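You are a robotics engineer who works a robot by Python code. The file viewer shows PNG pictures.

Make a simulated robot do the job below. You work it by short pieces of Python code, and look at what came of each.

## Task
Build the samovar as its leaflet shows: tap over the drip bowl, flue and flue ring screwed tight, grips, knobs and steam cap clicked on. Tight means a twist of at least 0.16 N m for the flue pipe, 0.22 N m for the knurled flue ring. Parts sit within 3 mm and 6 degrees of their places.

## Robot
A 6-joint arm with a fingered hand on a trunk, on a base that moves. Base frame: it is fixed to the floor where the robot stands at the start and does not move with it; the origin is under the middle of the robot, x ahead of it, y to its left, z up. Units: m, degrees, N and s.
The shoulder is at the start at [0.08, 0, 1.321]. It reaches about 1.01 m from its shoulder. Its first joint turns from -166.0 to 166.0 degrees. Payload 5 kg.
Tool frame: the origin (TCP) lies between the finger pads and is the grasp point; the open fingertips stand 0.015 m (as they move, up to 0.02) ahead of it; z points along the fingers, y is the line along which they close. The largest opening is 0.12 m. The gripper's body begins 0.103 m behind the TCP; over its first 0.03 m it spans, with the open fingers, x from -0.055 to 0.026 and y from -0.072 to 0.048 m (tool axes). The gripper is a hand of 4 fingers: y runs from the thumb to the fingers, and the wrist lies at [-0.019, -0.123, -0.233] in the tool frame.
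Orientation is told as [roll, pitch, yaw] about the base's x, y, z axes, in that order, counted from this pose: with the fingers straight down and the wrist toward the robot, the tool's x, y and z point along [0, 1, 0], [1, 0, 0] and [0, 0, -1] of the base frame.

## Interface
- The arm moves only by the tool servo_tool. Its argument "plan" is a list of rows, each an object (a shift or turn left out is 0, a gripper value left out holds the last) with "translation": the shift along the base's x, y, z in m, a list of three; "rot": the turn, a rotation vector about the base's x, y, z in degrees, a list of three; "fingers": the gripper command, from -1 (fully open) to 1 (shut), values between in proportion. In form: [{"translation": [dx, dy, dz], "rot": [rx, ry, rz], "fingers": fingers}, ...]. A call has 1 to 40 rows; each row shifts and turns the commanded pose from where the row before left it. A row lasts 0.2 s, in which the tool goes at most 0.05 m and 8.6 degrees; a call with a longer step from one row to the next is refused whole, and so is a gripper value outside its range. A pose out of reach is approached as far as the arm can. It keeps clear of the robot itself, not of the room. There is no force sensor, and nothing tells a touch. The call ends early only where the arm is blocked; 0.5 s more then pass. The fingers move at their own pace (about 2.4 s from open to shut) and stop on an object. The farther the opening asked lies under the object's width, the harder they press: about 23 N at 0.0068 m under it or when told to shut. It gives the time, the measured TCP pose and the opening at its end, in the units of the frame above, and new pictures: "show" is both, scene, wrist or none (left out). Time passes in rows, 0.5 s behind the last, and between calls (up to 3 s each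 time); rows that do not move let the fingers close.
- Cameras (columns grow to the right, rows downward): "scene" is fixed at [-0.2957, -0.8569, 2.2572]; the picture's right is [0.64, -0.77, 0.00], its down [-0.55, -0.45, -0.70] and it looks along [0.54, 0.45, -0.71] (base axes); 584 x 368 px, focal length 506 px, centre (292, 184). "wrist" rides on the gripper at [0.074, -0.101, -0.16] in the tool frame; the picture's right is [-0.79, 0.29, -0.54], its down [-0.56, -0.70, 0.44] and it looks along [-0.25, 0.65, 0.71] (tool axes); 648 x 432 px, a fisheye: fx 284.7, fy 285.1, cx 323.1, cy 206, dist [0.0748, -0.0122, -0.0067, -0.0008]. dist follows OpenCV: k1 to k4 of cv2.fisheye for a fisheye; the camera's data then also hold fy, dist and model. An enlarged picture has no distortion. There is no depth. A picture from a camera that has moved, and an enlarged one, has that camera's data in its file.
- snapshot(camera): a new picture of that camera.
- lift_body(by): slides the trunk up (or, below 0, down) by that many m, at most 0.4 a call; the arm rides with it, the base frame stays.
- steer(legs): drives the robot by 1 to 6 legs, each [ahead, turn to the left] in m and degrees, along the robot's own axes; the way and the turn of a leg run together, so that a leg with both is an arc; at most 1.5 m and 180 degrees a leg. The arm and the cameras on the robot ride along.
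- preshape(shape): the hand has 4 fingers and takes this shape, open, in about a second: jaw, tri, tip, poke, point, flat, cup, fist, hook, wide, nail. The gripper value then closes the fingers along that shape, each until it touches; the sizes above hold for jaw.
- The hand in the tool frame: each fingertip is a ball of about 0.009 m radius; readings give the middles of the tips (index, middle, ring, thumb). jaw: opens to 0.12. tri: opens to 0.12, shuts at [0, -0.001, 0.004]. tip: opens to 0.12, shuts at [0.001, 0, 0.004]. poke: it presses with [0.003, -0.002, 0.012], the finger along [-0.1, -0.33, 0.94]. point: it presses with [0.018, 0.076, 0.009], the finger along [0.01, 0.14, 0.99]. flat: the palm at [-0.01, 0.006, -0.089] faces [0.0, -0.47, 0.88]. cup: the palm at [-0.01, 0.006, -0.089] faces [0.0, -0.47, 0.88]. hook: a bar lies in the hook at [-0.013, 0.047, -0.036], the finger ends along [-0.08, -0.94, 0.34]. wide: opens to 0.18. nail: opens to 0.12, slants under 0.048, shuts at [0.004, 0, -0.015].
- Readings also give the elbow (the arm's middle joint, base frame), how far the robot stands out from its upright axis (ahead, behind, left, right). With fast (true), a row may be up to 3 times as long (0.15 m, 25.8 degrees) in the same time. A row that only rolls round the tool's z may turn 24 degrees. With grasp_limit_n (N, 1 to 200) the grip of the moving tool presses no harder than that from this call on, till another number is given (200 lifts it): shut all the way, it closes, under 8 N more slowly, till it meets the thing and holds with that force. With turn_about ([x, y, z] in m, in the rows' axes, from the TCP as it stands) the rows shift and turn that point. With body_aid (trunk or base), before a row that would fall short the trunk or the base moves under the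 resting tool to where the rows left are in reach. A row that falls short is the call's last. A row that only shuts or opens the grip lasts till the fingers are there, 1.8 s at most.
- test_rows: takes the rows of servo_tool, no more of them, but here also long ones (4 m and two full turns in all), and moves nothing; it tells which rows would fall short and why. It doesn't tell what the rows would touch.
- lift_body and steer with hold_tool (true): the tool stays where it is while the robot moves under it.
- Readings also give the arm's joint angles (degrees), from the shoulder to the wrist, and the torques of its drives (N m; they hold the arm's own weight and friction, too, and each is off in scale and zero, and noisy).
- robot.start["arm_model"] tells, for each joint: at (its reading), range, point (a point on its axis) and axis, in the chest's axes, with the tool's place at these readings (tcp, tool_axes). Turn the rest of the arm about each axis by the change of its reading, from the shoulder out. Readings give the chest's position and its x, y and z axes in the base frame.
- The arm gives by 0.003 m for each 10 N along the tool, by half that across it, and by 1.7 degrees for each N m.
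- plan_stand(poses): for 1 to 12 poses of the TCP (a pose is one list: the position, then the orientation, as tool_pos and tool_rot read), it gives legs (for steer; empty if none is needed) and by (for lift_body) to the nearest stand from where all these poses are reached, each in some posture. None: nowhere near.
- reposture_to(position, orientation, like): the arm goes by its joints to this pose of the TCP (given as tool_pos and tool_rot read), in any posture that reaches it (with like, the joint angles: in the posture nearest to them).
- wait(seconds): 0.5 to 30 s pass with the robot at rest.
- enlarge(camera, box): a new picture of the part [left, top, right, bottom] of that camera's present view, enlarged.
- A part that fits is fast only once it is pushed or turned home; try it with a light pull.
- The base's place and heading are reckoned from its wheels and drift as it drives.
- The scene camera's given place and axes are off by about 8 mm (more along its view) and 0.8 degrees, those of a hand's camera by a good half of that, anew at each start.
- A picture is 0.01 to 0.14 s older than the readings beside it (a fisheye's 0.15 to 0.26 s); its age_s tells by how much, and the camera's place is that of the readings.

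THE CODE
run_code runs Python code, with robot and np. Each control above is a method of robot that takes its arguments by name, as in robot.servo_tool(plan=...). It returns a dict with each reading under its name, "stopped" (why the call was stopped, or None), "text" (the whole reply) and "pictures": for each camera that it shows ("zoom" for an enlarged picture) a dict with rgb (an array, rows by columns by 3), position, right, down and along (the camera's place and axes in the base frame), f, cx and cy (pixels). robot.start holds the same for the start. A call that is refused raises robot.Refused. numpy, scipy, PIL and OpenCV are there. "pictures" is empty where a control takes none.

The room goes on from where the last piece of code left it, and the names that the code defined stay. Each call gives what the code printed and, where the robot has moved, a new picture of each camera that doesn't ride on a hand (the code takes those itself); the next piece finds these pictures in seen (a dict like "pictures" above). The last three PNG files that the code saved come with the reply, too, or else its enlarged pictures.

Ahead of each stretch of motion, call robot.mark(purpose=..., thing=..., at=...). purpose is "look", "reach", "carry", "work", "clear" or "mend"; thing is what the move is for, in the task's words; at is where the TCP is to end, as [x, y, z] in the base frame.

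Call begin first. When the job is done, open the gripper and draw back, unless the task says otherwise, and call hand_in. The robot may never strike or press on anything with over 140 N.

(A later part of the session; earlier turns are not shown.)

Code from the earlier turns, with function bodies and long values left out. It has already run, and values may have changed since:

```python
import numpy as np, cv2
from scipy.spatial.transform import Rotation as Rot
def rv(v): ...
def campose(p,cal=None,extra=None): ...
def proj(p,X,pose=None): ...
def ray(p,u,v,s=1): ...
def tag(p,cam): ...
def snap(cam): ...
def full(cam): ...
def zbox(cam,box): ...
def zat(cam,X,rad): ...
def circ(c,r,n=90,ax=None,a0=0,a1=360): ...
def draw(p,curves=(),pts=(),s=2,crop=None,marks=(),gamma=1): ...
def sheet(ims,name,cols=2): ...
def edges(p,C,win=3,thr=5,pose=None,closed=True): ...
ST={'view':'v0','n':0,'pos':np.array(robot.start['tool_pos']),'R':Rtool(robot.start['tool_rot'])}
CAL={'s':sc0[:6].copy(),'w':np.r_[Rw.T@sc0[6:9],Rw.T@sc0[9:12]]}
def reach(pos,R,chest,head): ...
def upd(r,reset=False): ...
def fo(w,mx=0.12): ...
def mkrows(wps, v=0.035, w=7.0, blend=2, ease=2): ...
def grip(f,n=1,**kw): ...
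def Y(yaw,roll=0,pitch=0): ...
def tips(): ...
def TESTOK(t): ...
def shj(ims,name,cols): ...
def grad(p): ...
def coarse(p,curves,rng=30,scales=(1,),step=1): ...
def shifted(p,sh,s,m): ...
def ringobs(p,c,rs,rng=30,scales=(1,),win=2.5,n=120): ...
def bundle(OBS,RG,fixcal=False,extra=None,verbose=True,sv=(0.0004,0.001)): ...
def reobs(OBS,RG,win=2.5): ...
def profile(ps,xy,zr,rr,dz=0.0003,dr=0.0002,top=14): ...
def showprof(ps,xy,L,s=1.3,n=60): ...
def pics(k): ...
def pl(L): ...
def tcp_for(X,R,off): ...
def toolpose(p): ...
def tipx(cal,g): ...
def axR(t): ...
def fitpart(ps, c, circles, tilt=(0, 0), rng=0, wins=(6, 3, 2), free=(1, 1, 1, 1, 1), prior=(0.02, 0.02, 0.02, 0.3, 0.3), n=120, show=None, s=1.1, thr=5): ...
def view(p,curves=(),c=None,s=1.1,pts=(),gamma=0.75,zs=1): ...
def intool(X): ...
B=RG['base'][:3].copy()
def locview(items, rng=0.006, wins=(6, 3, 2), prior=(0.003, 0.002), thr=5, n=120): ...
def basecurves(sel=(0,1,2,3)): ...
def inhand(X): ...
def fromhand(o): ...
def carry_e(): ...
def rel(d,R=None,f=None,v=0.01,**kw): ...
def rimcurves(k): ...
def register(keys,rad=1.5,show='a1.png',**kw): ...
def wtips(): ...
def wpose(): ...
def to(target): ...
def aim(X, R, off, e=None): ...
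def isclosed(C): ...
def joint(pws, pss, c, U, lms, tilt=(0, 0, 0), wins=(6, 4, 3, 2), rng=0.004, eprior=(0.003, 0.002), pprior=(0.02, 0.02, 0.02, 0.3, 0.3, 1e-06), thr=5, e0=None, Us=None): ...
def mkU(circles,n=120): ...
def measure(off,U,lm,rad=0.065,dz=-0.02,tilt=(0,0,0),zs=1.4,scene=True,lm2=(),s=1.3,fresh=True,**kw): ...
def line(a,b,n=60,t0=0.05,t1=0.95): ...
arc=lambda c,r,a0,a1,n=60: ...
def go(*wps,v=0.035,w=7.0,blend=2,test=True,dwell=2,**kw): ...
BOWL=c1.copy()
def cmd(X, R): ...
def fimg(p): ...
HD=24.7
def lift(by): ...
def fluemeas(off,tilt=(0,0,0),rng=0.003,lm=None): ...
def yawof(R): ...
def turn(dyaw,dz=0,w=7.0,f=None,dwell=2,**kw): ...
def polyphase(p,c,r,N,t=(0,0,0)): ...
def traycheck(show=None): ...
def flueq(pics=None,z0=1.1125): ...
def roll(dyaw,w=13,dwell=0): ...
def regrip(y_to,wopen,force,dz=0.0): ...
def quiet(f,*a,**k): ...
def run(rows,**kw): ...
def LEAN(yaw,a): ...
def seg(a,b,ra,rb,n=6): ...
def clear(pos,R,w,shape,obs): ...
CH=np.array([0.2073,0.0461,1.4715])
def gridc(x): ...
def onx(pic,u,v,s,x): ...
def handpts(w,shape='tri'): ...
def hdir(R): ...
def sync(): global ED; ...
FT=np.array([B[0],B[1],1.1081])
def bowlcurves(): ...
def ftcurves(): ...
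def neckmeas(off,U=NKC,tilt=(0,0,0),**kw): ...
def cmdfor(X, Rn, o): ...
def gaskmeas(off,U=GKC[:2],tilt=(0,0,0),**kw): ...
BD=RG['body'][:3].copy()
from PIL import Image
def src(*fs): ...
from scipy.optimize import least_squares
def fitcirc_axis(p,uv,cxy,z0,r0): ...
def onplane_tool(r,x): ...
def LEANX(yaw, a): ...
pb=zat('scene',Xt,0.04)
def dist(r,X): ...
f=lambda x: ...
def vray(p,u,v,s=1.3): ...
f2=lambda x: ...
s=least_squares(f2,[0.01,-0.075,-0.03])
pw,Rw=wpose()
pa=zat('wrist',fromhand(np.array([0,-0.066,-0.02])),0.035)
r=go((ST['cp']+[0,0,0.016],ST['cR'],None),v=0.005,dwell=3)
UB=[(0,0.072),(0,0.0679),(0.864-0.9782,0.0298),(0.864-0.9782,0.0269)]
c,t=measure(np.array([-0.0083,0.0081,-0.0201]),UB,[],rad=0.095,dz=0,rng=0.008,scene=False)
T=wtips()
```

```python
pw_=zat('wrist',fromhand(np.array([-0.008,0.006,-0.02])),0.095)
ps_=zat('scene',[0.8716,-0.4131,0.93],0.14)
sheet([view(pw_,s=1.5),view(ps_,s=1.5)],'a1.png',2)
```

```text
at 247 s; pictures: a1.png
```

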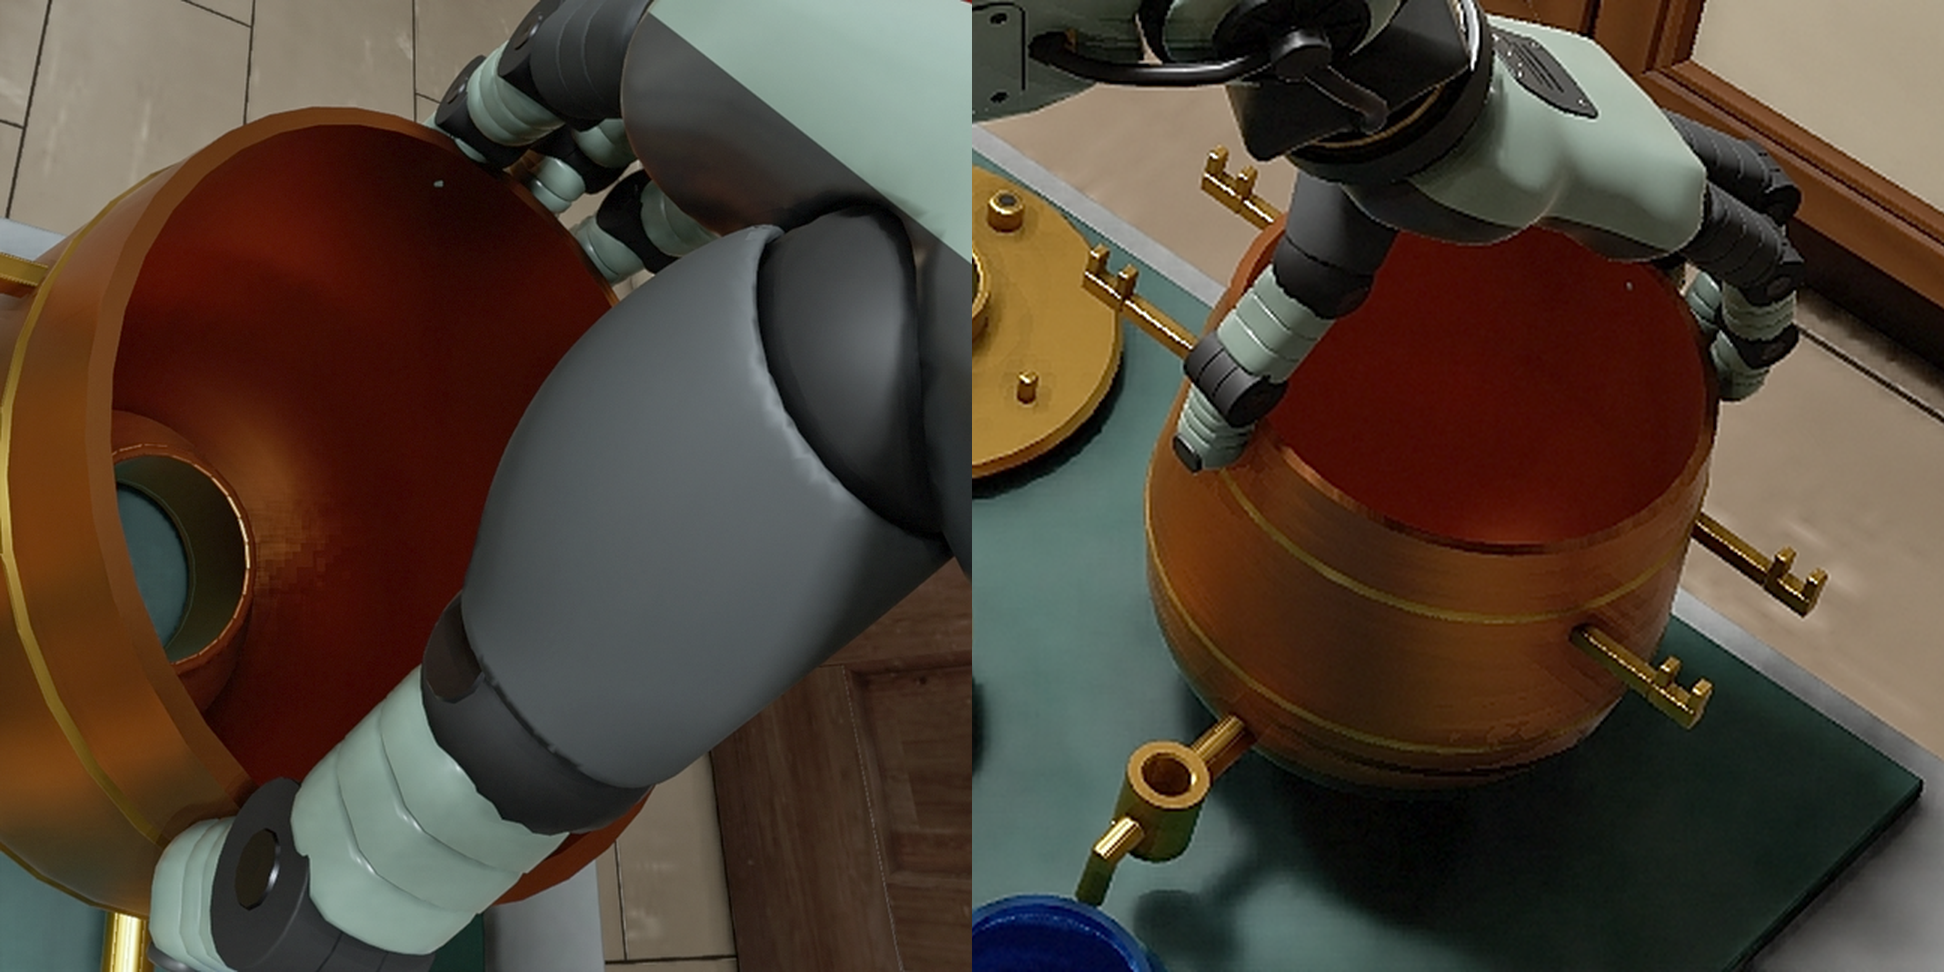

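```python
def fitpts(items,c0,t0=(0,0)):
    # items: (ray, dz, r): the ray meets the circle (dz, r) of the part
    def f(x):
        R=rv([x[3],x[4],0]);out=[]
        for (o,d),dz,rr in items:
            oo=R.T@(o-x[:3]);dd=R.T@d;P=oo+dd*(dz-oo[2])/dd[2];out.append(np.hypot(P[0],P[1])-rr)
        return np.array(out)
    s=least_squares(f,np.r_[c0,t0]);print('c',s.x[:3],'tilt',np.degrees(s.x[3:]).round(2),'res',(s.fun*1e3).round(1));return s.x[:3],np.r_[s.x[3:],0]
dzs=0.864-0.9782
I=[(vray(pw_,u,v,1.5),0,0.0679) for u,v in [(112,420),(122,320),(165,222),(245,148),(330,125),(400,133),(135,590),(185,690),(240,765),(580,275)]]
I+=[(vray(pw_,u,v,1.5),0,0.072) for u,v in [(330,106),(245,127),(400,115),(580,872),(520,899)]]
I+=[(vray(pw_,u,v,1.5),dzs,0.0269) for u,v in [(150,456),(205,472),(243,535),(240,605),(195,655)]]
c,t=fitpts(I,[0.868,-0.41,0.99])
print(inhand(c))
c,t=measure(inhand(c),UB,[],rad=0.095,dz=0,rng=0,tilt=t,wins=(3,2),scene=False)
```

```text
c [ 0.8639 -0.4109  0.9883] tilt [ 4.95 -0.37] res [-0.4 -0.  -0.1  0.   0.2  0.5  0.5 -0.1 -0.1 -1.7  0.4 -0.5  1.1  0.5  0.1 -0.3  0.6  0.1  0.5 -0.1]
[-0.0093  0.0057 -0.0163]
joint c [ 0.8636 -0.4109  0.9892] rot [ 5.  -0.5 -0. ] +- [3. 3. 3.] [0.2 0.2 0. ] | e [ 2.2  1.7 -2.1] [0.02 0.01 0.  ] [('wH', 67), ('wH', 65), ('wH', 56), ('wH', 61)]
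in hand [-0.0094  0.0053 -0.0172]
at 247 s; pictures: a1.png
```

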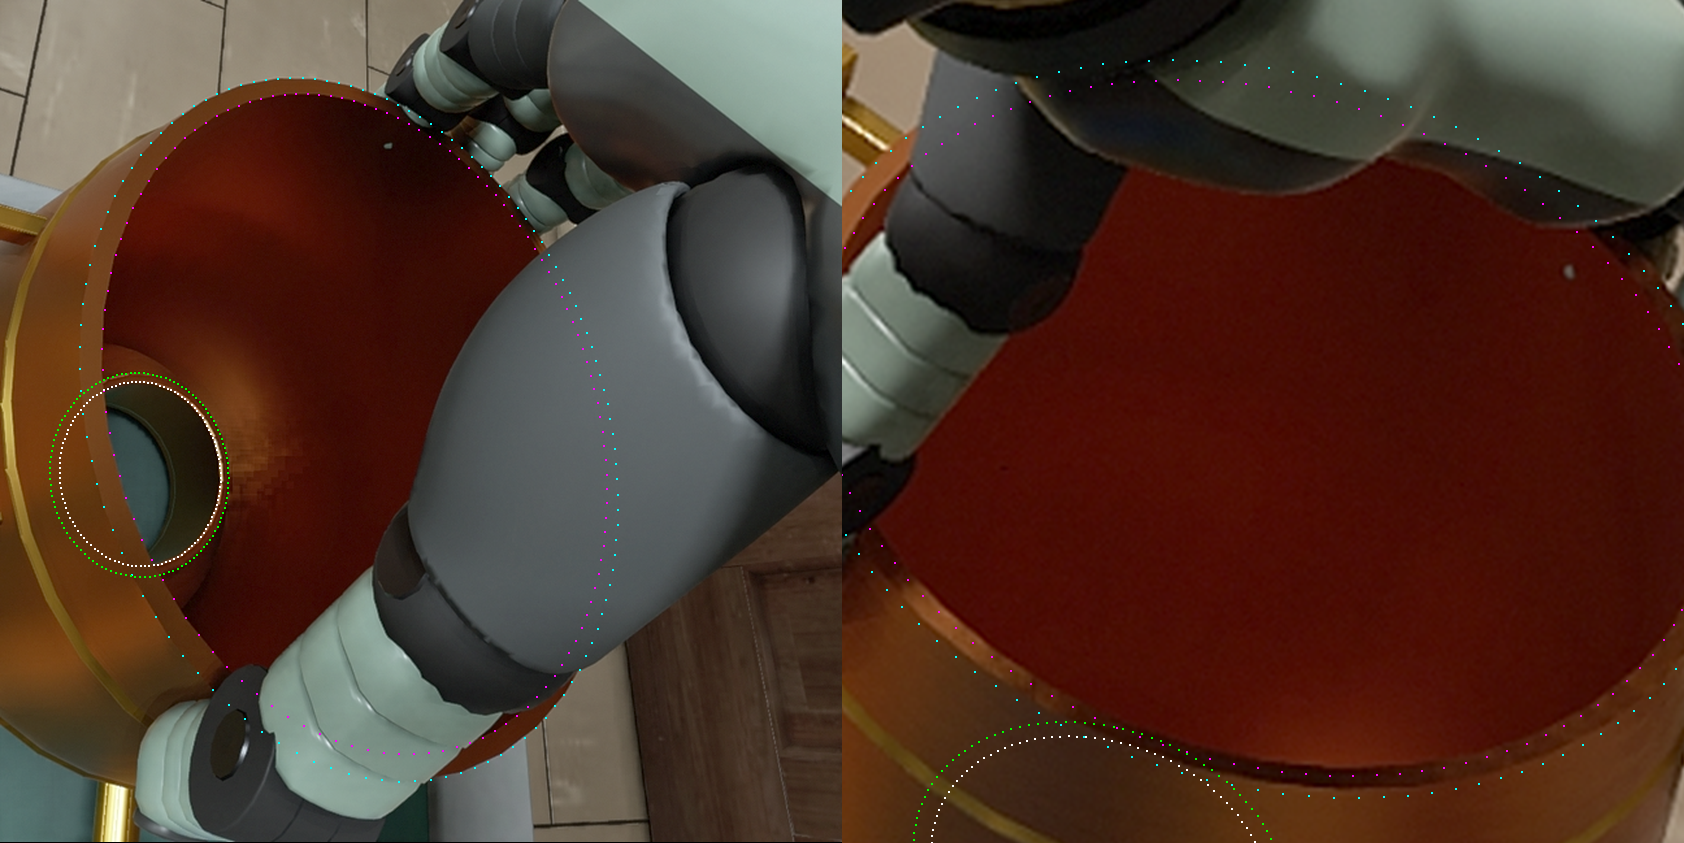

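```python
def partinhand(c,t):
    p,R=wpose();return R.T@(c-p),R.T@rv(t)
oB,RB=partinhand(c,t)
def pose_for(X,Rpart,o,Rp):  # commanded pose that brings the held part (o,Rp in hand) to X,Rpart
    p,R=wpose();Rt=Rpart@Rp.T;dR=Rt@R.T
    return ST['cp']+(np.array(X)-Rt@o)-p, dR@ST['cR']
pn,Rn=pose_for(c+[0,0,0.004],np.eye(3),oB,RB)
r=go((pn,Rn,None),v=0.005,w=1.2,dwell=6)
print(r['fingertips'])
carry_e()
def tiltnow(Rp):
    p,R=wpose();z=(R@Rp)[:,2];return np.array([-z[1],z[0],0])
c,t=measure(oB,UB,[],rad=0.095,dz=0,rng=0,tilt=tiltnow(RB),wins=(5,3,2),scene=False)
```

```text
[v95] t=250.2 pos [0.8613, -0.4033, 0.9799] rot [-4.6, 2.2, -28.4] open 0.1514 | dev mm [ 1.4 -0.8  2.2] deg [ 0.1  0.1 -0.2] | q [66.4, 42.0, 0.0, 58.6, 4.3, -65.7, -15.5] tq [-0.53, 31.97, -0.99, 15.62, 0.54, 2.32, 0.02]  
[[0.0076, 0.0844, -0.0062], [-0.0139, 0.0873, -0.0091], [-0.0356, 0.0825, -0.0077], [0.0, -0.0715, -0.0013]]
joint c [ 0.8637 -0.4118  0.9964] rot [0.9 0.6 0. ] +- [3. 3. 3.] [0.2 0.2 0. ] | e [ 2.2  1.7 -2.1] [0.02 0.01 0.  ] [('wH', 61), ('wH', 58), ('wH', 21), ('wH', 28)]
in hand [-0.0099  0.0052 -0.0183]
at 250 s; pictures: scene, a1.png
```

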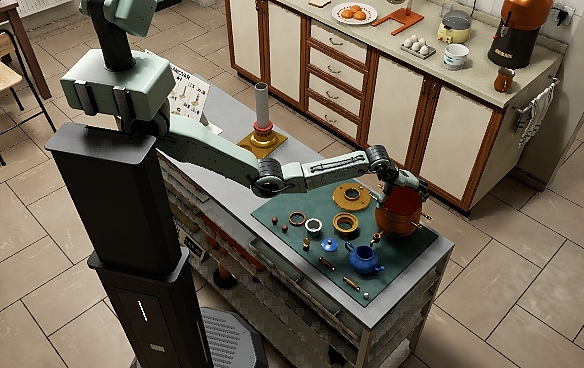

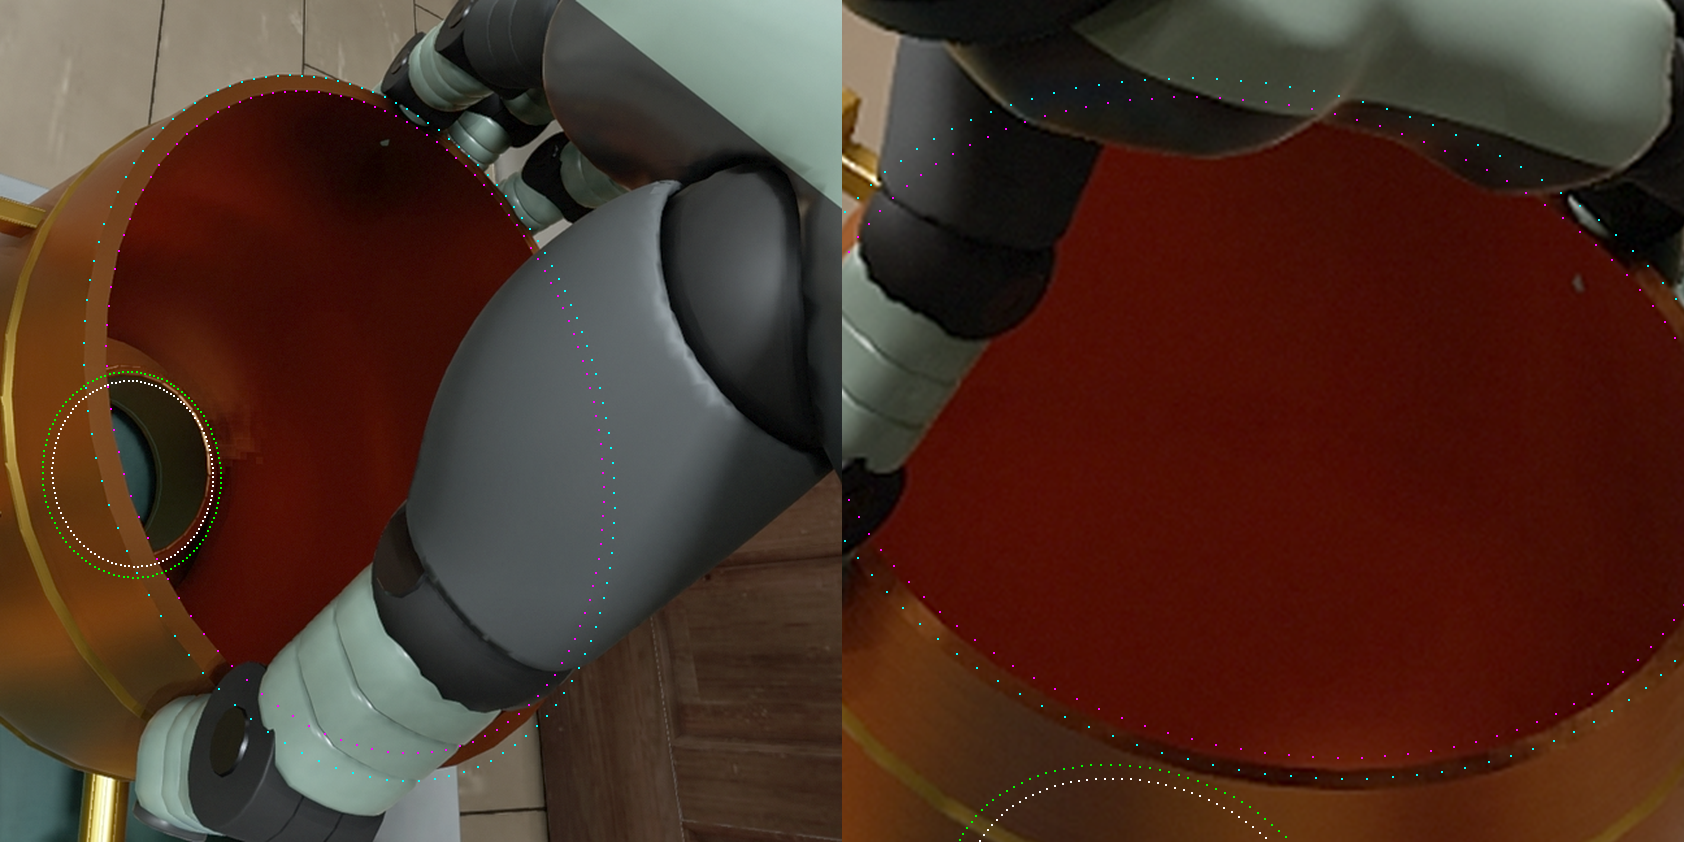

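```python
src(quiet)
import io,contextlib,re
def bodyfit(o,Rp,steps=(-2,0,2),show=True,U=None,rad=0.095):
    U=U or UB;carry_e();X=fromhand(o);p=zat('wrist',X,rad);t0=tiltnow(Rp);best=None
    for a in steps:
        for b in steps:
            buf=io.StringIO()
            with contextlib.redirect_stdout(buf):
                try: out=fitpart([p],X,U,tilt=t0[:2]+np.radians([a,b]),wins=(6,4,3,2,1.5))
                except Exception as ex: print(ex);continue
            s=buf.getvalue()
            if best is None: print(s,out)
            n=sum(int(x) for x in re.findall(r'\d+',s.strip().split('[')[-1]))
            if best is None or n>best[0]: best=(n,s,out)
    print(best[1].strip())
    return p,best[2]
p,out=bodyfit(oB,RB)
```

```text
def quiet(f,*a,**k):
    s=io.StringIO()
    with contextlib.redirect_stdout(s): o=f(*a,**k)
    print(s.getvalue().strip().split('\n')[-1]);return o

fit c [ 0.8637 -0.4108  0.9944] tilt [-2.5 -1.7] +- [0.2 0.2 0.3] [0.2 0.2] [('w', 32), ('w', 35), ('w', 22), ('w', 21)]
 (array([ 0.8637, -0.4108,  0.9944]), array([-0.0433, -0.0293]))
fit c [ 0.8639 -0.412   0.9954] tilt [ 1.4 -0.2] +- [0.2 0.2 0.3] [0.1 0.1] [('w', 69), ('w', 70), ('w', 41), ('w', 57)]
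at 250 s; pictures: 658_zoom.png
```

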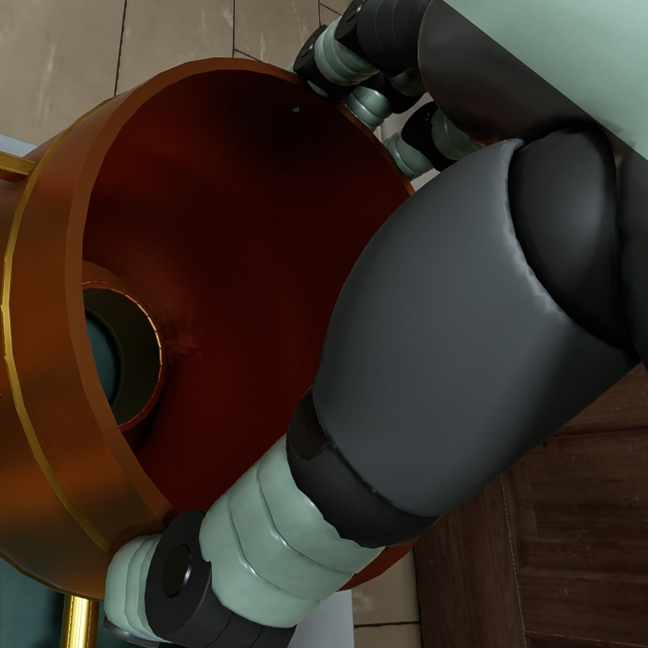

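```python
def bodyfit(o,Rp,steps=(-2,0,2),U=None,rad=0.095,show='a1.png'):
    U=U or UB;carry_e();X=fromhand(o);p=zat('wrist',X,rad);t0=tiltnow(Rp);best=None
    for a in steps:
        for b in steps:
            buf=io.StringIO()
            with contextlib.redirect_stdout(buf):
                try: out=fitpart([p],X,U,tilt=t0[:2]+np.radians([a,b]),wins=(6,4,3,2,1.5))
                except Exception as ex: continue
            s=buf.getvalue();n=sum(int(x) for x in re.findall(r'\d+',s.strip().split('[')[-1]))
            if best is None or n>best[0]: best=(n,s,out)
    print(best[1].strip());c,t=best[2];t=np.r_[t[:2],0];o,Rp=partinhand(c,t)
    print('in hand',o,'axis',np.degrees(Rp[:2,2]).round(2))
    if show: sheet([view(p,[u@rv(t).T+c for u in mkU(U)],s=1.3)],show,1)
    return c,t,o,Rp
print('before',oB,np.degrees(RB[:2,2]))
c,t,oB,RB=bodyfit(oB,RB,show='a2.png')
upd(robot.wait(seconds=3));print(ST['r']['fingertips'])
c,t,oB,RB=bodyfit(oB,RB,steps=(-1,0,1))
```

```text
before [-0.0094  0.0053 -0.0172] [-4.3719 -2.0169]
fit c [ 0.8641 -0.4121  0.9951] tilt [ 1.5 -0.3] +- [0.2 0.2 0.3] [0.1 0.1] [('w', 64), ('w', 68), ('w', 46), ('w', 60)]
in hand [-0.0099  0.0058 -0.017 ] axis [-6.06 -1.77]
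[v96] t=253.2 pos [0.8613, -0.4034, 0.9799] rot [-4.6, 2.2, -28.4] open 0.151 | dev mm [ 1.4 -0.9  2.2] deg [ 0.1  0.1 -0.2] | q [66.4, 42.0, 0.0, 58.6, 4.3, -65.7, -15.5] tq [-0.59, 31.56, -1.88, 15.03, 0.65, 2.32, 0.02]  
[[0.0076, 0.0844, -0.0062], [-0.0139, 0.0873, -0.0091], [-0.0359, 0.0819, -0.0067], [0.0017, -0.0709, -0.0007]]
fit c [ 0.865  -0.4125  0.9941] tilt [ 1.4 -0.5] +- [0.2 0.2 0.3] [0.1 0.1] [('w', 67), ('w', 55), ('w', 48), ('w', 62)]
in hand [-0.0096  0.0068 -0.0161] axis [-6.14 -1.97]
at 253 s; pictures: scene, a2.png, a1.png
```

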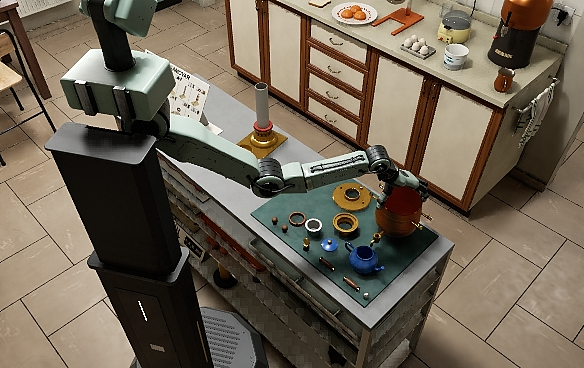

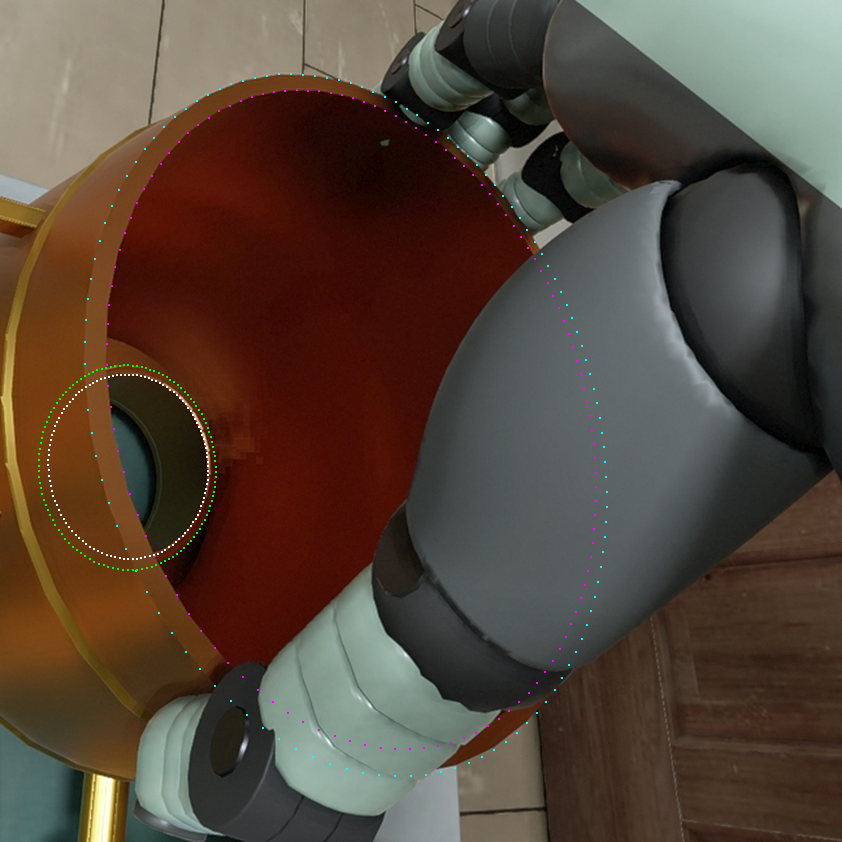

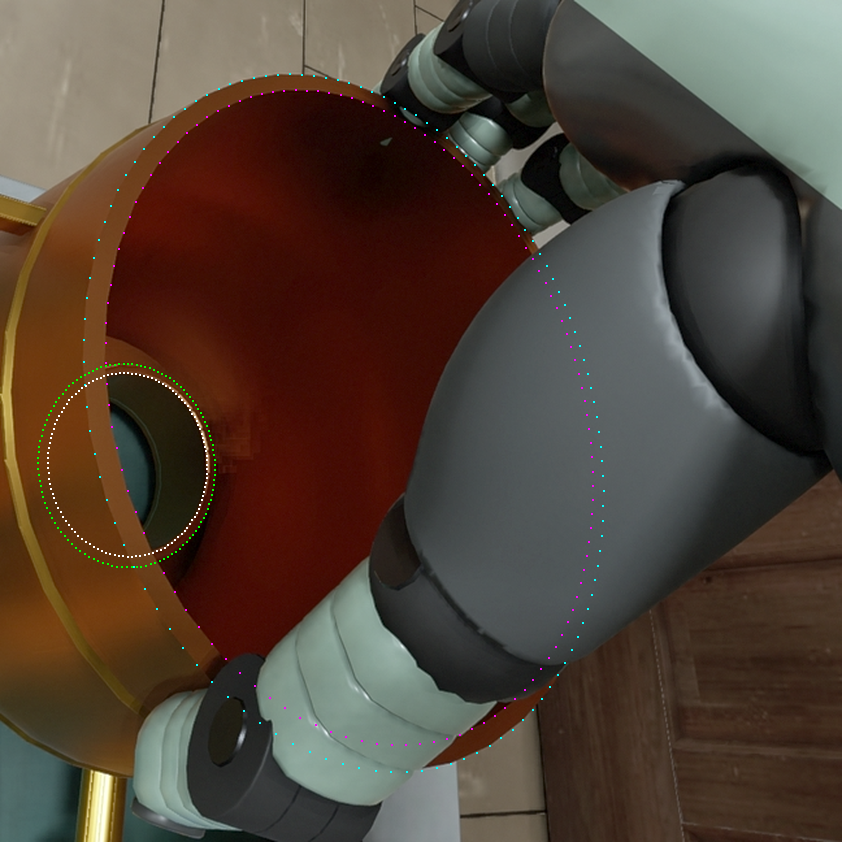

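```python
upd(robot.wait(seconds=4));print(ST['r']['fingertips'])
c,t,oB,RB=bodyfit(oB,RB,steps=(-1,0,1))
```

```text
[v97] t=257.2 pos [0.8613, -0.4034, 0.9799] rot [-4.7, 2.2, -28.3] open 0.1517 | dev mm [ 1.4 -0.9  2.2] deg [-0.   0.1 -0.1] | q [66.4, 42.0, 0.0, 58.6, 4.3, -65.7, -15.5] tq [-0.11, 31.41, -1.29, 16.36, 0.65, 2.49, 0.03]  
[[0.008, 0.085, -0.0074], [-0.0139, 0.0873, -0.0091], [-0.0359, 0.0819, -0.0067], [0.0009, -0.0701, -0.0014]]
fit c [ 0.865  -0.4125  0.9942] tilt [ 1.8 -0.9] +- [0.2 0.2 0.3] [0.1 0.1] [('w', 71), ('w', 67), ('w', 39), ('w', 61)]
in hand [-0.0097  0.0068 -0.0162] axis [-6.69 -2.13]
at 257 s; pictures: scene, a1.png
```

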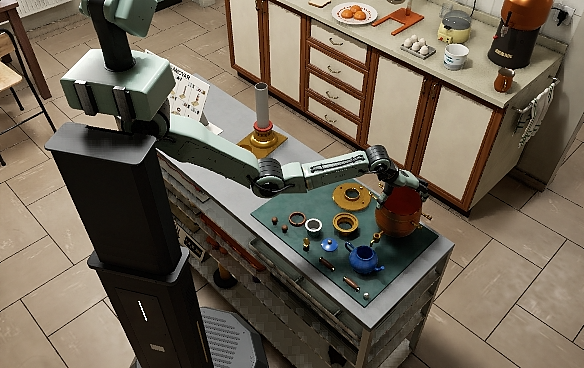

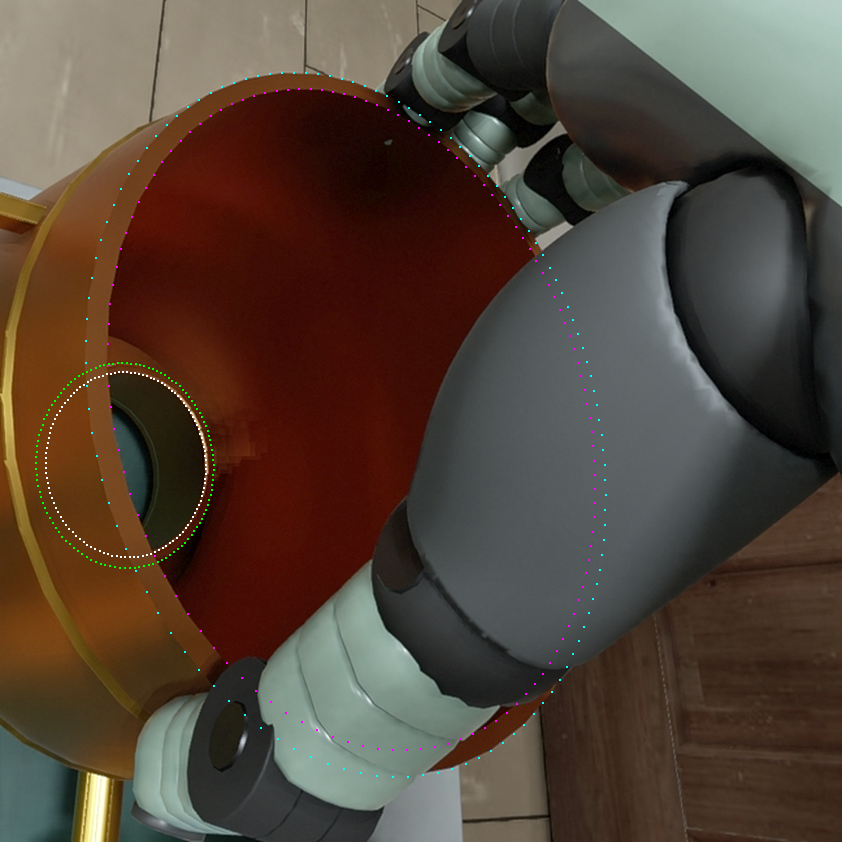

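```python
tapB=np.array([-0.112,0,-0.101])
pt=zat('scene',c+rv(t)@rv([0,0,np.radians(-7.2)])@tapB,0.035)
ct,_=fitpart([pt],c+rv(t)@rv([0,0,np.radians(-7.2)])@tapB,[(0,0.012),(0,0.0075)],tilt=t[:2],rng=0.008,free=(1,1,0,0,0),show='a2.png')
d=rv(t).T@(ct-c);hd=np.degrees(np.arctan2(-d[1],-d[0]));print('tap',d,hd, 'bowl dir',np.degrees(np.arctan2(B[1]-BOWL[1],B[0]-BOWL[0])),np.hypot(*(B-BOWL)[:2]))
```

```text
fit c [ 0.7557 -0.3979  0.8919] tilt [ 1.8 -0.9] +- [0.1 0.1 0. ] [0. 0.] [('s', 118), ('s', 93)]
tap [-0.111   0.0112 -0.1009] -5.785357031219024 bowl dir 1.8744305898590834 0.1328731985725176
at 257 s; pictures: a2.png
```

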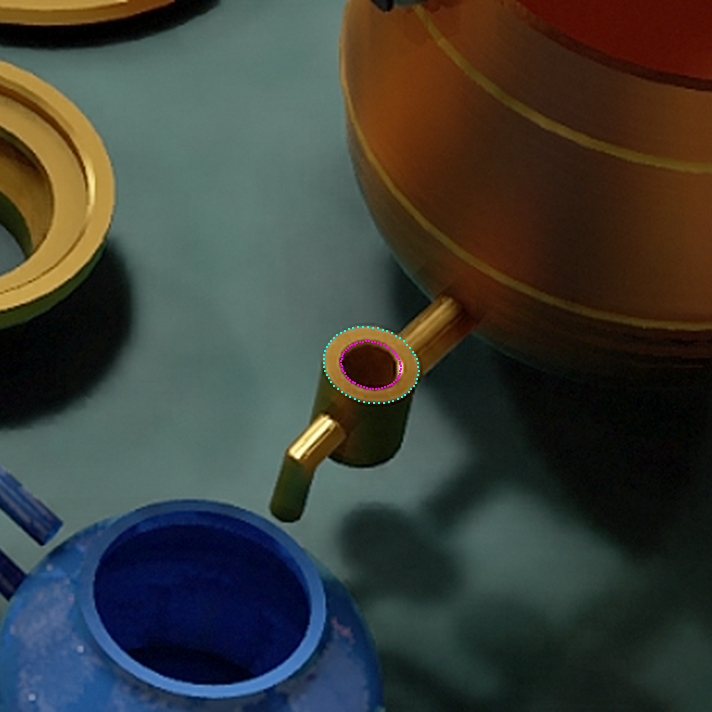

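```python
Rz=lambda a: rv([0,0,np.radians(a)])
p_,R_=wpose();RB=R_.T@rv(t)@Rz(hd)
HB=0.1516
Xh=np.array([B[0],B[1],FT[2]+HB+0.018])
ph,Rh=pose_for(Xh,Rz(1.75),oB,RB)
p1=ST['cp']+[-0.005,0.02,0.15];p2=np.array([0.885,-0.05,ph[2]+0.004]);p3=np.array([0.935,0.20,ph[2]+0.004])
print(ph,reach(ph,Rh,CH,HD))
robot.mark(purpose='carry',thing='body',at=[float(x) for x in ph])
from scipy.spatial.transform import Slerp
sl=Slerp([0,1],Rot.from_matrix([ST['cR'],Rh]))
r=go((p1,sl(0.2).as_matrix(),None),(p2,sl(0.7).as_matrix(),None),(p3,Rh,None),(ph,Rh,None,0.02),v=0.033,dwell=4)
print(r['fingertips'])
CAL[ST['view']]=np.r_[0.002,0.0035,-0.0025,0,0,0]
c,t,oB,RBn=bodyfit(oB,RB,steps=(-1.5,0,1.5))
ps_=zat('scene',[B[0],B[1],1.16],0.14)
sheet([view(ps_,[circ(c,0.072),circ(FT,0.0247)],s=1.5),Image.fromarray(snap('wrist')['rgb']).resize((972,648))],'a2.png',2)
```

```text
[0.9425 0.3017 1.2609] (array([  -1.1025,   56.1502,    0.    ,   80.7614,  -31.1528, -111.8176,   25.9281]), np.float64(3.8337941875245735e-08))
would fall short: row 16, 17, 18 (row 16: joint 5 at its end (1 is at the shoulder); short by 0.034 m and 0.0 degrees; another posture of the arm reaches the last pose; with body_aid the robot looks for a place from which the rows are in reach)
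fingertips at the last pose, as now bent (base frame): [[1.026, 0.279, 1.267], [1.02, 0.258, 1.271], [1.008, 0.24, 1.272], [0.878, 0.327, 1.267]]
Traceback (most recent call last):
  File "code114", line 11, in <module>
    r=go((p1,sl(0.2).as_matrix(),None),(p2,sl(0.7).as_matrix(),None),(p3,Rh,None),(ph,Rh,None,0.02),v=0.033,dwell=4)
  File "code40", line 6, in go
    if not TESTOK(t): print(t['text']);raise RuntimeError('test failed')
                                       ^^^^^^^^^^^^^^^^^^^^^^^^^^^^^^^^^
RuntimeError: test failed
at 257 s; pictures: scene
```

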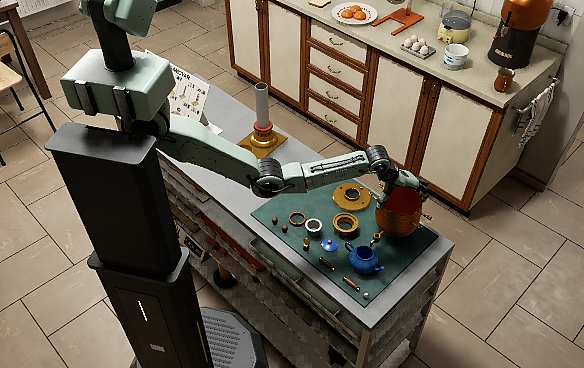

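```python
print([j['range'] for j in robot.start['arm_model']['joints']] if 'joints' in robot.start['arm_model'] else robot.start['arm_model'])
p1=ST['cp']+[0.01,0.02,0.12];p2=np.array([0.965,-0.12,1.225]);p3=np.array([0.975,0.12,ph[2]+0.003])
for p_,s_ in ((p1,0.2),(p2,0.7),(p3,1)): print(reach(p_,sl(s_).as_matrix(),CH,HD))
r=go((p1,sl(0.2).as_matrix(),None),(p2,sl(0.7).as_matrix(),None),(p3,Rh,None),(ph,Rh,None,0.025),v=0.033,dwell=4)
print(r['fingertips'])
CAL[ST['view']]=np.r_[0.002,0.0035,-0.0025,0,0,0]
c,t,oB,RBn=bodyfit(oB,RB,steps=(-1.5,0,1.5))
ps_=zat('scene',[B[0],B[1],1.16],0.14)
sheet([view(ps_,[circ(c,0.072),circ(FT,0.0247)],s=1.5),Image.fromarray(snap('wrist')['rgb']).resize((972,648))],'a2.png',2)
```

```text
{'at': [59.17, 54.38, 0.0, 85.22, 34.46, -114.12, -37.6], 'range': [[-164.0, 164.0], [-66.0, 124.0], [0.0, 0.0], [2.0, 147.0], [-164.0, 164.0], [-115.0, 115.0], [-172.0, 172.0]], 'point': [[0.0799, 0.0003, 0.1051], [0.0799, 0.0003, 0.0001], [0.1308, -0.085, -0.071], [0.2611, -0.3033, -0.2055], [0.3123, -0.3892, -0.1477], [0.3891, -0.5178, 0.0283], [0.4312, -0.5178, -0.0276]], 'axis': [[0.0001, -0.0002, -1.0], [-0.8587, -0.5125, 0.0], [0.0, 0.0, 0.0], [-0.8587, -0.5125, 0.0], [0.3321, -0.5564, 0.7617], [-0.4871, -0.7926, -0.3666], [0.6015, -0.0001, -0.7989]], 'slides': [False, False, False, False, False, False, False], 'tcp': [0.5119, -0.4984, -0.2047], 'tool_axes': [[-0.0004, 1.0, -0.0005], [1.0, 0.0004, -0.0004], [-0.0004, -0.0005, -1.0]]}
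(array([ 64.6932,  45.5505,   0.    ,  71.7623,   3.6361, -82.2506, -14.3569]), np.float64(1.5854389714523545e-13))
(array([  39.1566,   50.5379,    0.    ,   86.0033,   -9.9495, -102.1419,    1.3271]), np.float64(4.401822435122118e-09))
(array([  16.204 ,   53.9633,    0.    ,   86.6957,  -22.6182, -109.9735,   13.264 ]), np.float64(5.594219513656476e-12))
[v98] t=264.8 pos [0.9424, 0.3012, 1.265] rot [-6.7, 2.2, -20.9] open 0.151 | dev mm [-0.1 -0.5  4.1] deg [ 0.1  0.2 -0.1] | q [-1.3, 56.5, 0.0, 80.7, -31.3, -112.2, 25.9] tq [-0.46, 31.97, -0.35, 11.51, -1.0, 2.14, 0.03]  
[[0.008, 0.085, -0.0062], [-0.0138, 0.0882, -0.0088], [-0.0364, 0.0831, -0.0071], [0.0, -0.0697, -0.001]]
fit c [0.9494 0.2954 1.2767] tilt [ 1.5 -0.7] +- [0.2 0.2 0.3] [0.1 0.1] [('w', 68), ('w', 57), ('w', 52), ('w', 57)]
in hand [-0.0104  0.0074 -0.0148] axis [-8.32 -2.06]
at 265 s; pictures: scene, a1.png, a2.png
```

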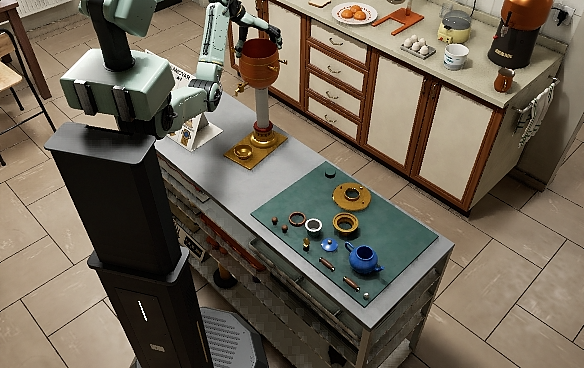

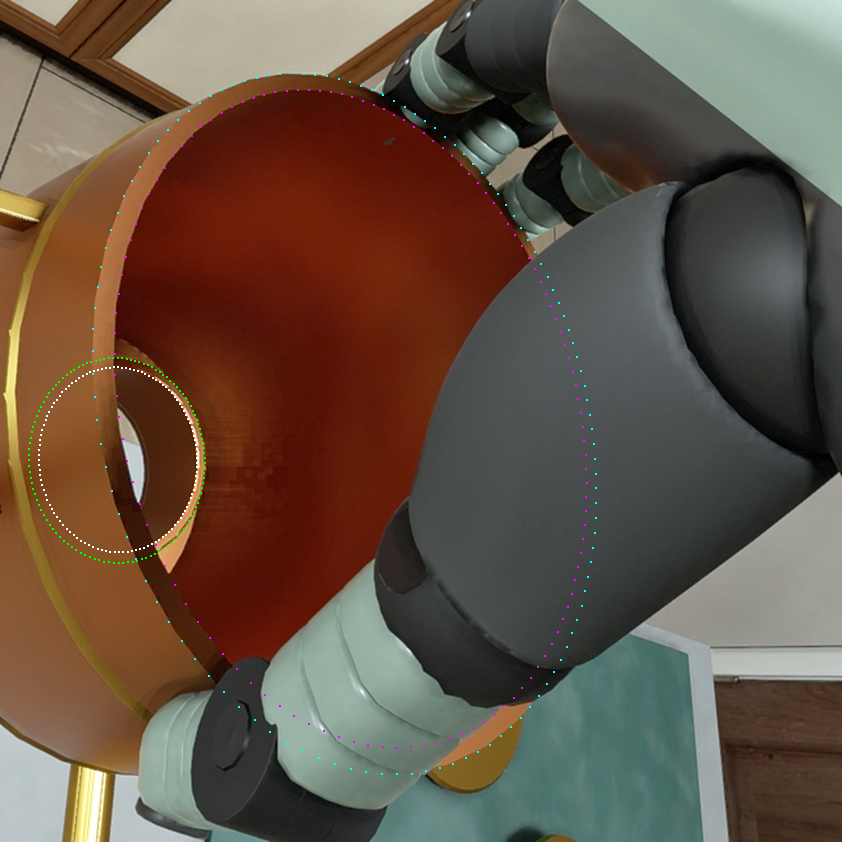

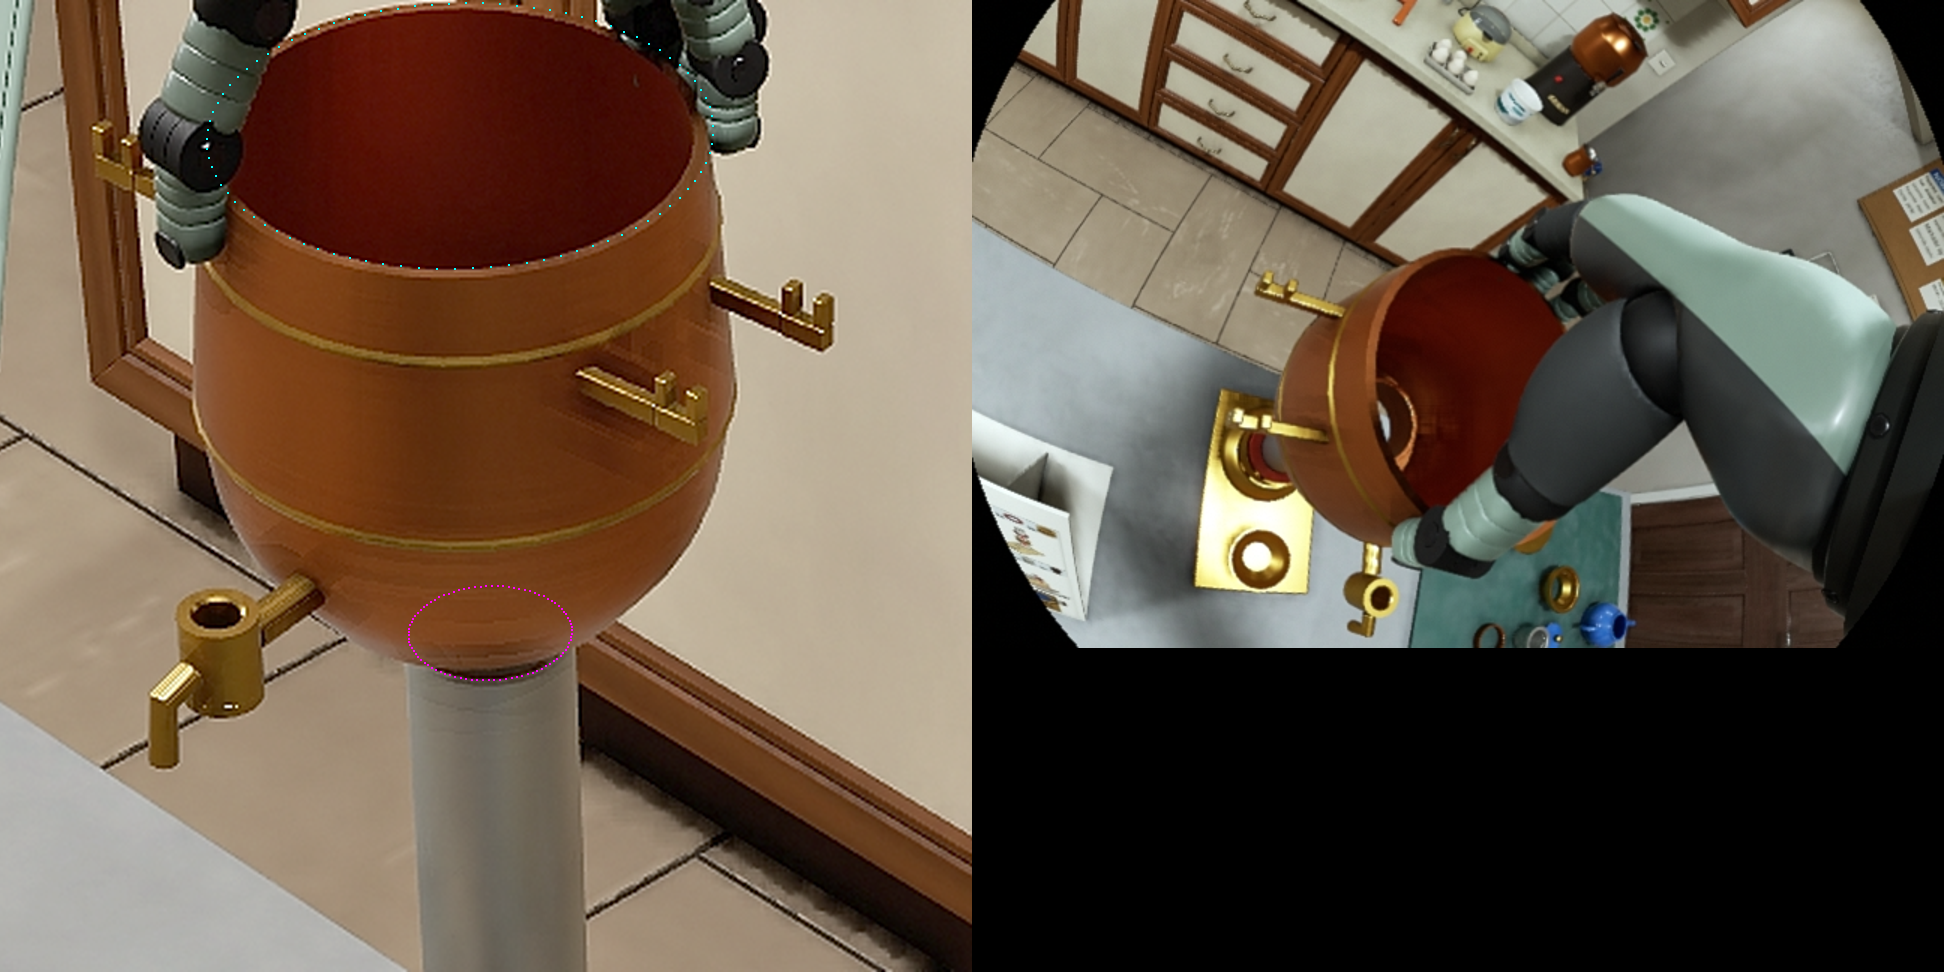

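```python
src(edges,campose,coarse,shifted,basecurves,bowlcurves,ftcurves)
import dis
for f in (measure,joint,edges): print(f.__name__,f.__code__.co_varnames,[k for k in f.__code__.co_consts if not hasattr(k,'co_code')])
print(CAL.keys().__len__(),[k for k in CAL if k[0]!='v'],{k:CAL[k] for k in CAL if k[0]!='v'})
```

```text
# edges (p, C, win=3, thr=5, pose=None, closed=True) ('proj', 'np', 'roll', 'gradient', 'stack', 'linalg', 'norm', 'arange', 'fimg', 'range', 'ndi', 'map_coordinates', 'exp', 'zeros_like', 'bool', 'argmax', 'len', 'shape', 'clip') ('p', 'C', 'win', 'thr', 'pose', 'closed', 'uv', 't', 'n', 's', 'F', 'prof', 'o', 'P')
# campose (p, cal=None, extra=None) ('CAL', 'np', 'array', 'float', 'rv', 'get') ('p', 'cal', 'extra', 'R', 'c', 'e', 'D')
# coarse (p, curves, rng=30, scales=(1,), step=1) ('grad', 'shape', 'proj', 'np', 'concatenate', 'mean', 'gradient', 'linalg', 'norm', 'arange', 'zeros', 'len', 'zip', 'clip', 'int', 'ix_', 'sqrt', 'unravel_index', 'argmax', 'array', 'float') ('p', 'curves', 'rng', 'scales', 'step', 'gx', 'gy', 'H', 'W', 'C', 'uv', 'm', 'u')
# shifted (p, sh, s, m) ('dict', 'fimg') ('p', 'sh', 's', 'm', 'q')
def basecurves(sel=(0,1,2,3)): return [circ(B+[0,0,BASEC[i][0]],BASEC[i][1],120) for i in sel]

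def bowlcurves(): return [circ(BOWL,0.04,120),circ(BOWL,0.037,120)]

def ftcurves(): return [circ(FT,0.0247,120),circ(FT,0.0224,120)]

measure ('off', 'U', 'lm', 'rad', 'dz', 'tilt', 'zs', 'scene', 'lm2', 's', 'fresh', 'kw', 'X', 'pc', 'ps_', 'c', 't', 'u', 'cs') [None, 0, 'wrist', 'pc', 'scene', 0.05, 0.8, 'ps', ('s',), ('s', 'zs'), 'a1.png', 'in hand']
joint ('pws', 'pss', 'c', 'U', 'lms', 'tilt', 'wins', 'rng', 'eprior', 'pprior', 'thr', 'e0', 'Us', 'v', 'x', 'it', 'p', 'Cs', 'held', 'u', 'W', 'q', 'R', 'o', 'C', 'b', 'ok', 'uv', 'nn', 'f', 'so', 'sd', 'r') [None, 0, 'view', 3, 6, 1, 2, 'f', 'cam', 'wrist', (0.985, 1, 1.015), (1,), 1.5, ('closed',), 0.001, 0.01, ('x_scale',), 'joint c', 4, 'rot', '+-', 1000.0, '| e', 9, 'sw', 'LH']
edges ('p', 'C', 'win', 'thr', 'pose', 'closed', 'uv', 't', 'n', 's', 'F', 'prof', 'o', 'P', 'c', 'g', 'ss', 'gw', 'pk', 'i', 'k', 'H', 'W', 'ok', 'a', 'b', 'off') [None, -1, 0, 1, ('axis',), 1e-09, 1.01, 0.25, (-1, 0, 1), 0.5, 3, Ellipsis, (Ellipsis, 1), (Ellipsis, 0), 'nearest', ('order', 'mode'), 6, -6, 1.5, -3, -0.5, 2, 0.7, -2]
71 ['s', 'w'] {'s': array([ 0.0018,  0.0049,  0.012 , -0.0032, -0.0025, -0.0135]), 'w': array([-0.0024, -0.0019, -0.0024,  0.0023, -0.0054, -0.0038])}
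at 265 s; pictures: none, as the robot has not moved
```

```python
o_=edges(ps_,circ(FT,0.0247,40));print([np.shape(x) for x in o_],[np.asarray(x).dtype for x in o_]);print({k:v for k,v in ps_.items() if k not in('rgb',) and np.size(v)<10})
def isclosed_(C): return np.linalg.norm(C[0]-C[-1])<2.5*np.linalg.norm(C[1]-C[0])
def solve(items,c,Rp,wins=(6,4,3,2,1.5),eprior=(0.003,0.002),pprior=(0.02,0.02,0.02,0.3,0.3,1e-5),thr=5,show='a1.png',s=1.0,cols=3,quietly=False):
    # items: (picture, held curves in the part's axes, fixed curves in the world)
    v=ST['view'];carry_e();e0=CAL[v].copy();x=np.r_[np.zeros(6),e0];c=np.array(c,float)
    pri=np.r_[pprior,[eprior[0]]*3,[eprior[1]]*3];x0=x.copy()
    def W(x,u): return u@(rv(x[3:6])@Rp).T+c+x[:3]
    for win in wins:
        CAL[v]=x[6:].copy();obs=[]
        for p,Us,Ls in items:
            for held,L in ((1,Us),(0,Ls)):
                for u in L:
                    C=W(x,u) if held else u
                    ok,uv,nn=edges(p,C,win,thr,closed=isclosed_(C));obs.append((p,held,u[ok],uv[ok],nn[ok]))
        def f(x):
            CAL[v]=x[6:].copy();out=[(x-x0)/pri]
            for p,held,u,uv,nn in obs:
                if len(u): d=((proj(p,W(x,u) if held else u)-uv)*nn).sum(1);out.append(np.sign(d)*np.sqrt(np.log1p((d/0.8)**2))*0.8)
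            return np.concatenate(out)
        so=least_squares(f,x,x_scale=np.r_[[0.001]*3,[0.01]*3,[0.001]*3,[0.003]*3]);x=so.x
    CAL[v]=x[6:].copy();sd=np.sqrt(np.diag(np.linalg.inv(so.jac.T@so.jac)));Rn=rv(x[3:6])@Rp;cn=c+x[:3]
    if not quietly: print('c',cn.round(4),'tilt',np.degrees([-Rn[1,2],Rn[0,2]]).round(2),'hd',round(float(np.degrees(np.arctan2(Rn[1,0],Rn[0,0]))),2),'+-',(sd[:3]*1e3).round(1),np.degrees(sd[3:6]).round(2),'| e',(x[6:9]*1e3).round(1),np.degrees(x[9:]).round(2),[len(o[2]) for o in obs])
    if show: sheet([view(p,[W(x,u) for u in Us]+list(Ls),s=s) for p,Us,Ls in items],show,cols)
    ST['n']=sum(len(o[2]) for o in obs)
    return cn,Rn
UBc=mkU(UB);TAPc=[circ(tapB,0.012,60),circ(tapB,0.0075,60)]
Rb=rv(t)@Rz(1.75)
it=[(zat('wrist',c,0.095),UBc,[]),(zat('wrist',c+Rb@tapB,0.025),TAPc,[]),(zat('wrist',BOWL,0.06),[],bowlcurves()),(zat('wrist',B,0.08),[],basecurves()),(zat('scene',c,0.085),UBc[:2],[]),(zat('scene',c+Rb@tapB,0.03),TAPc,[])]
sheet([view(p,[u@Rb.T+c for u in Us]+Ls,s=1.0) for p,Us,Ls in it],'a1.png',3)
```

```text
[(40,), (40, 2), (40, 2)] [dtype('bool'), dtype('float64'), dtype('float64')]
{'position': array([-0.2957, -0.8569,  2.2572]), 'right': array([ 0.6352, -0.7724,  0.    ]), 'down': array([-0.5508, -0.453 , -0.701 ]), 'along': array([ 0.5414,  0.4453, -0.7131]), 'f': 2514.0, 'cx': 446.2, 'cy': 726.1, 'age_s': 0.055, 'cam': 'scene', 'R0': array([[ 0.6352, -0.5508,  0.5414],
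       [-0.7724, -0.453 ,  0.4453],
       [-0.    , -0.701 , -0.7131]]), 'view': 'scene', 'tcp': array([0.9424, 0.3012, 1.265 ]), 'Rt': array([[ 0.3501,  0.9335, -0.0772],
       [ 0.9294, -0.3565, -0.0954],
       [-0.1166, -0.0384, -0.9924]]), 'n': 98}
at 265 s; pictures: a1.png
```

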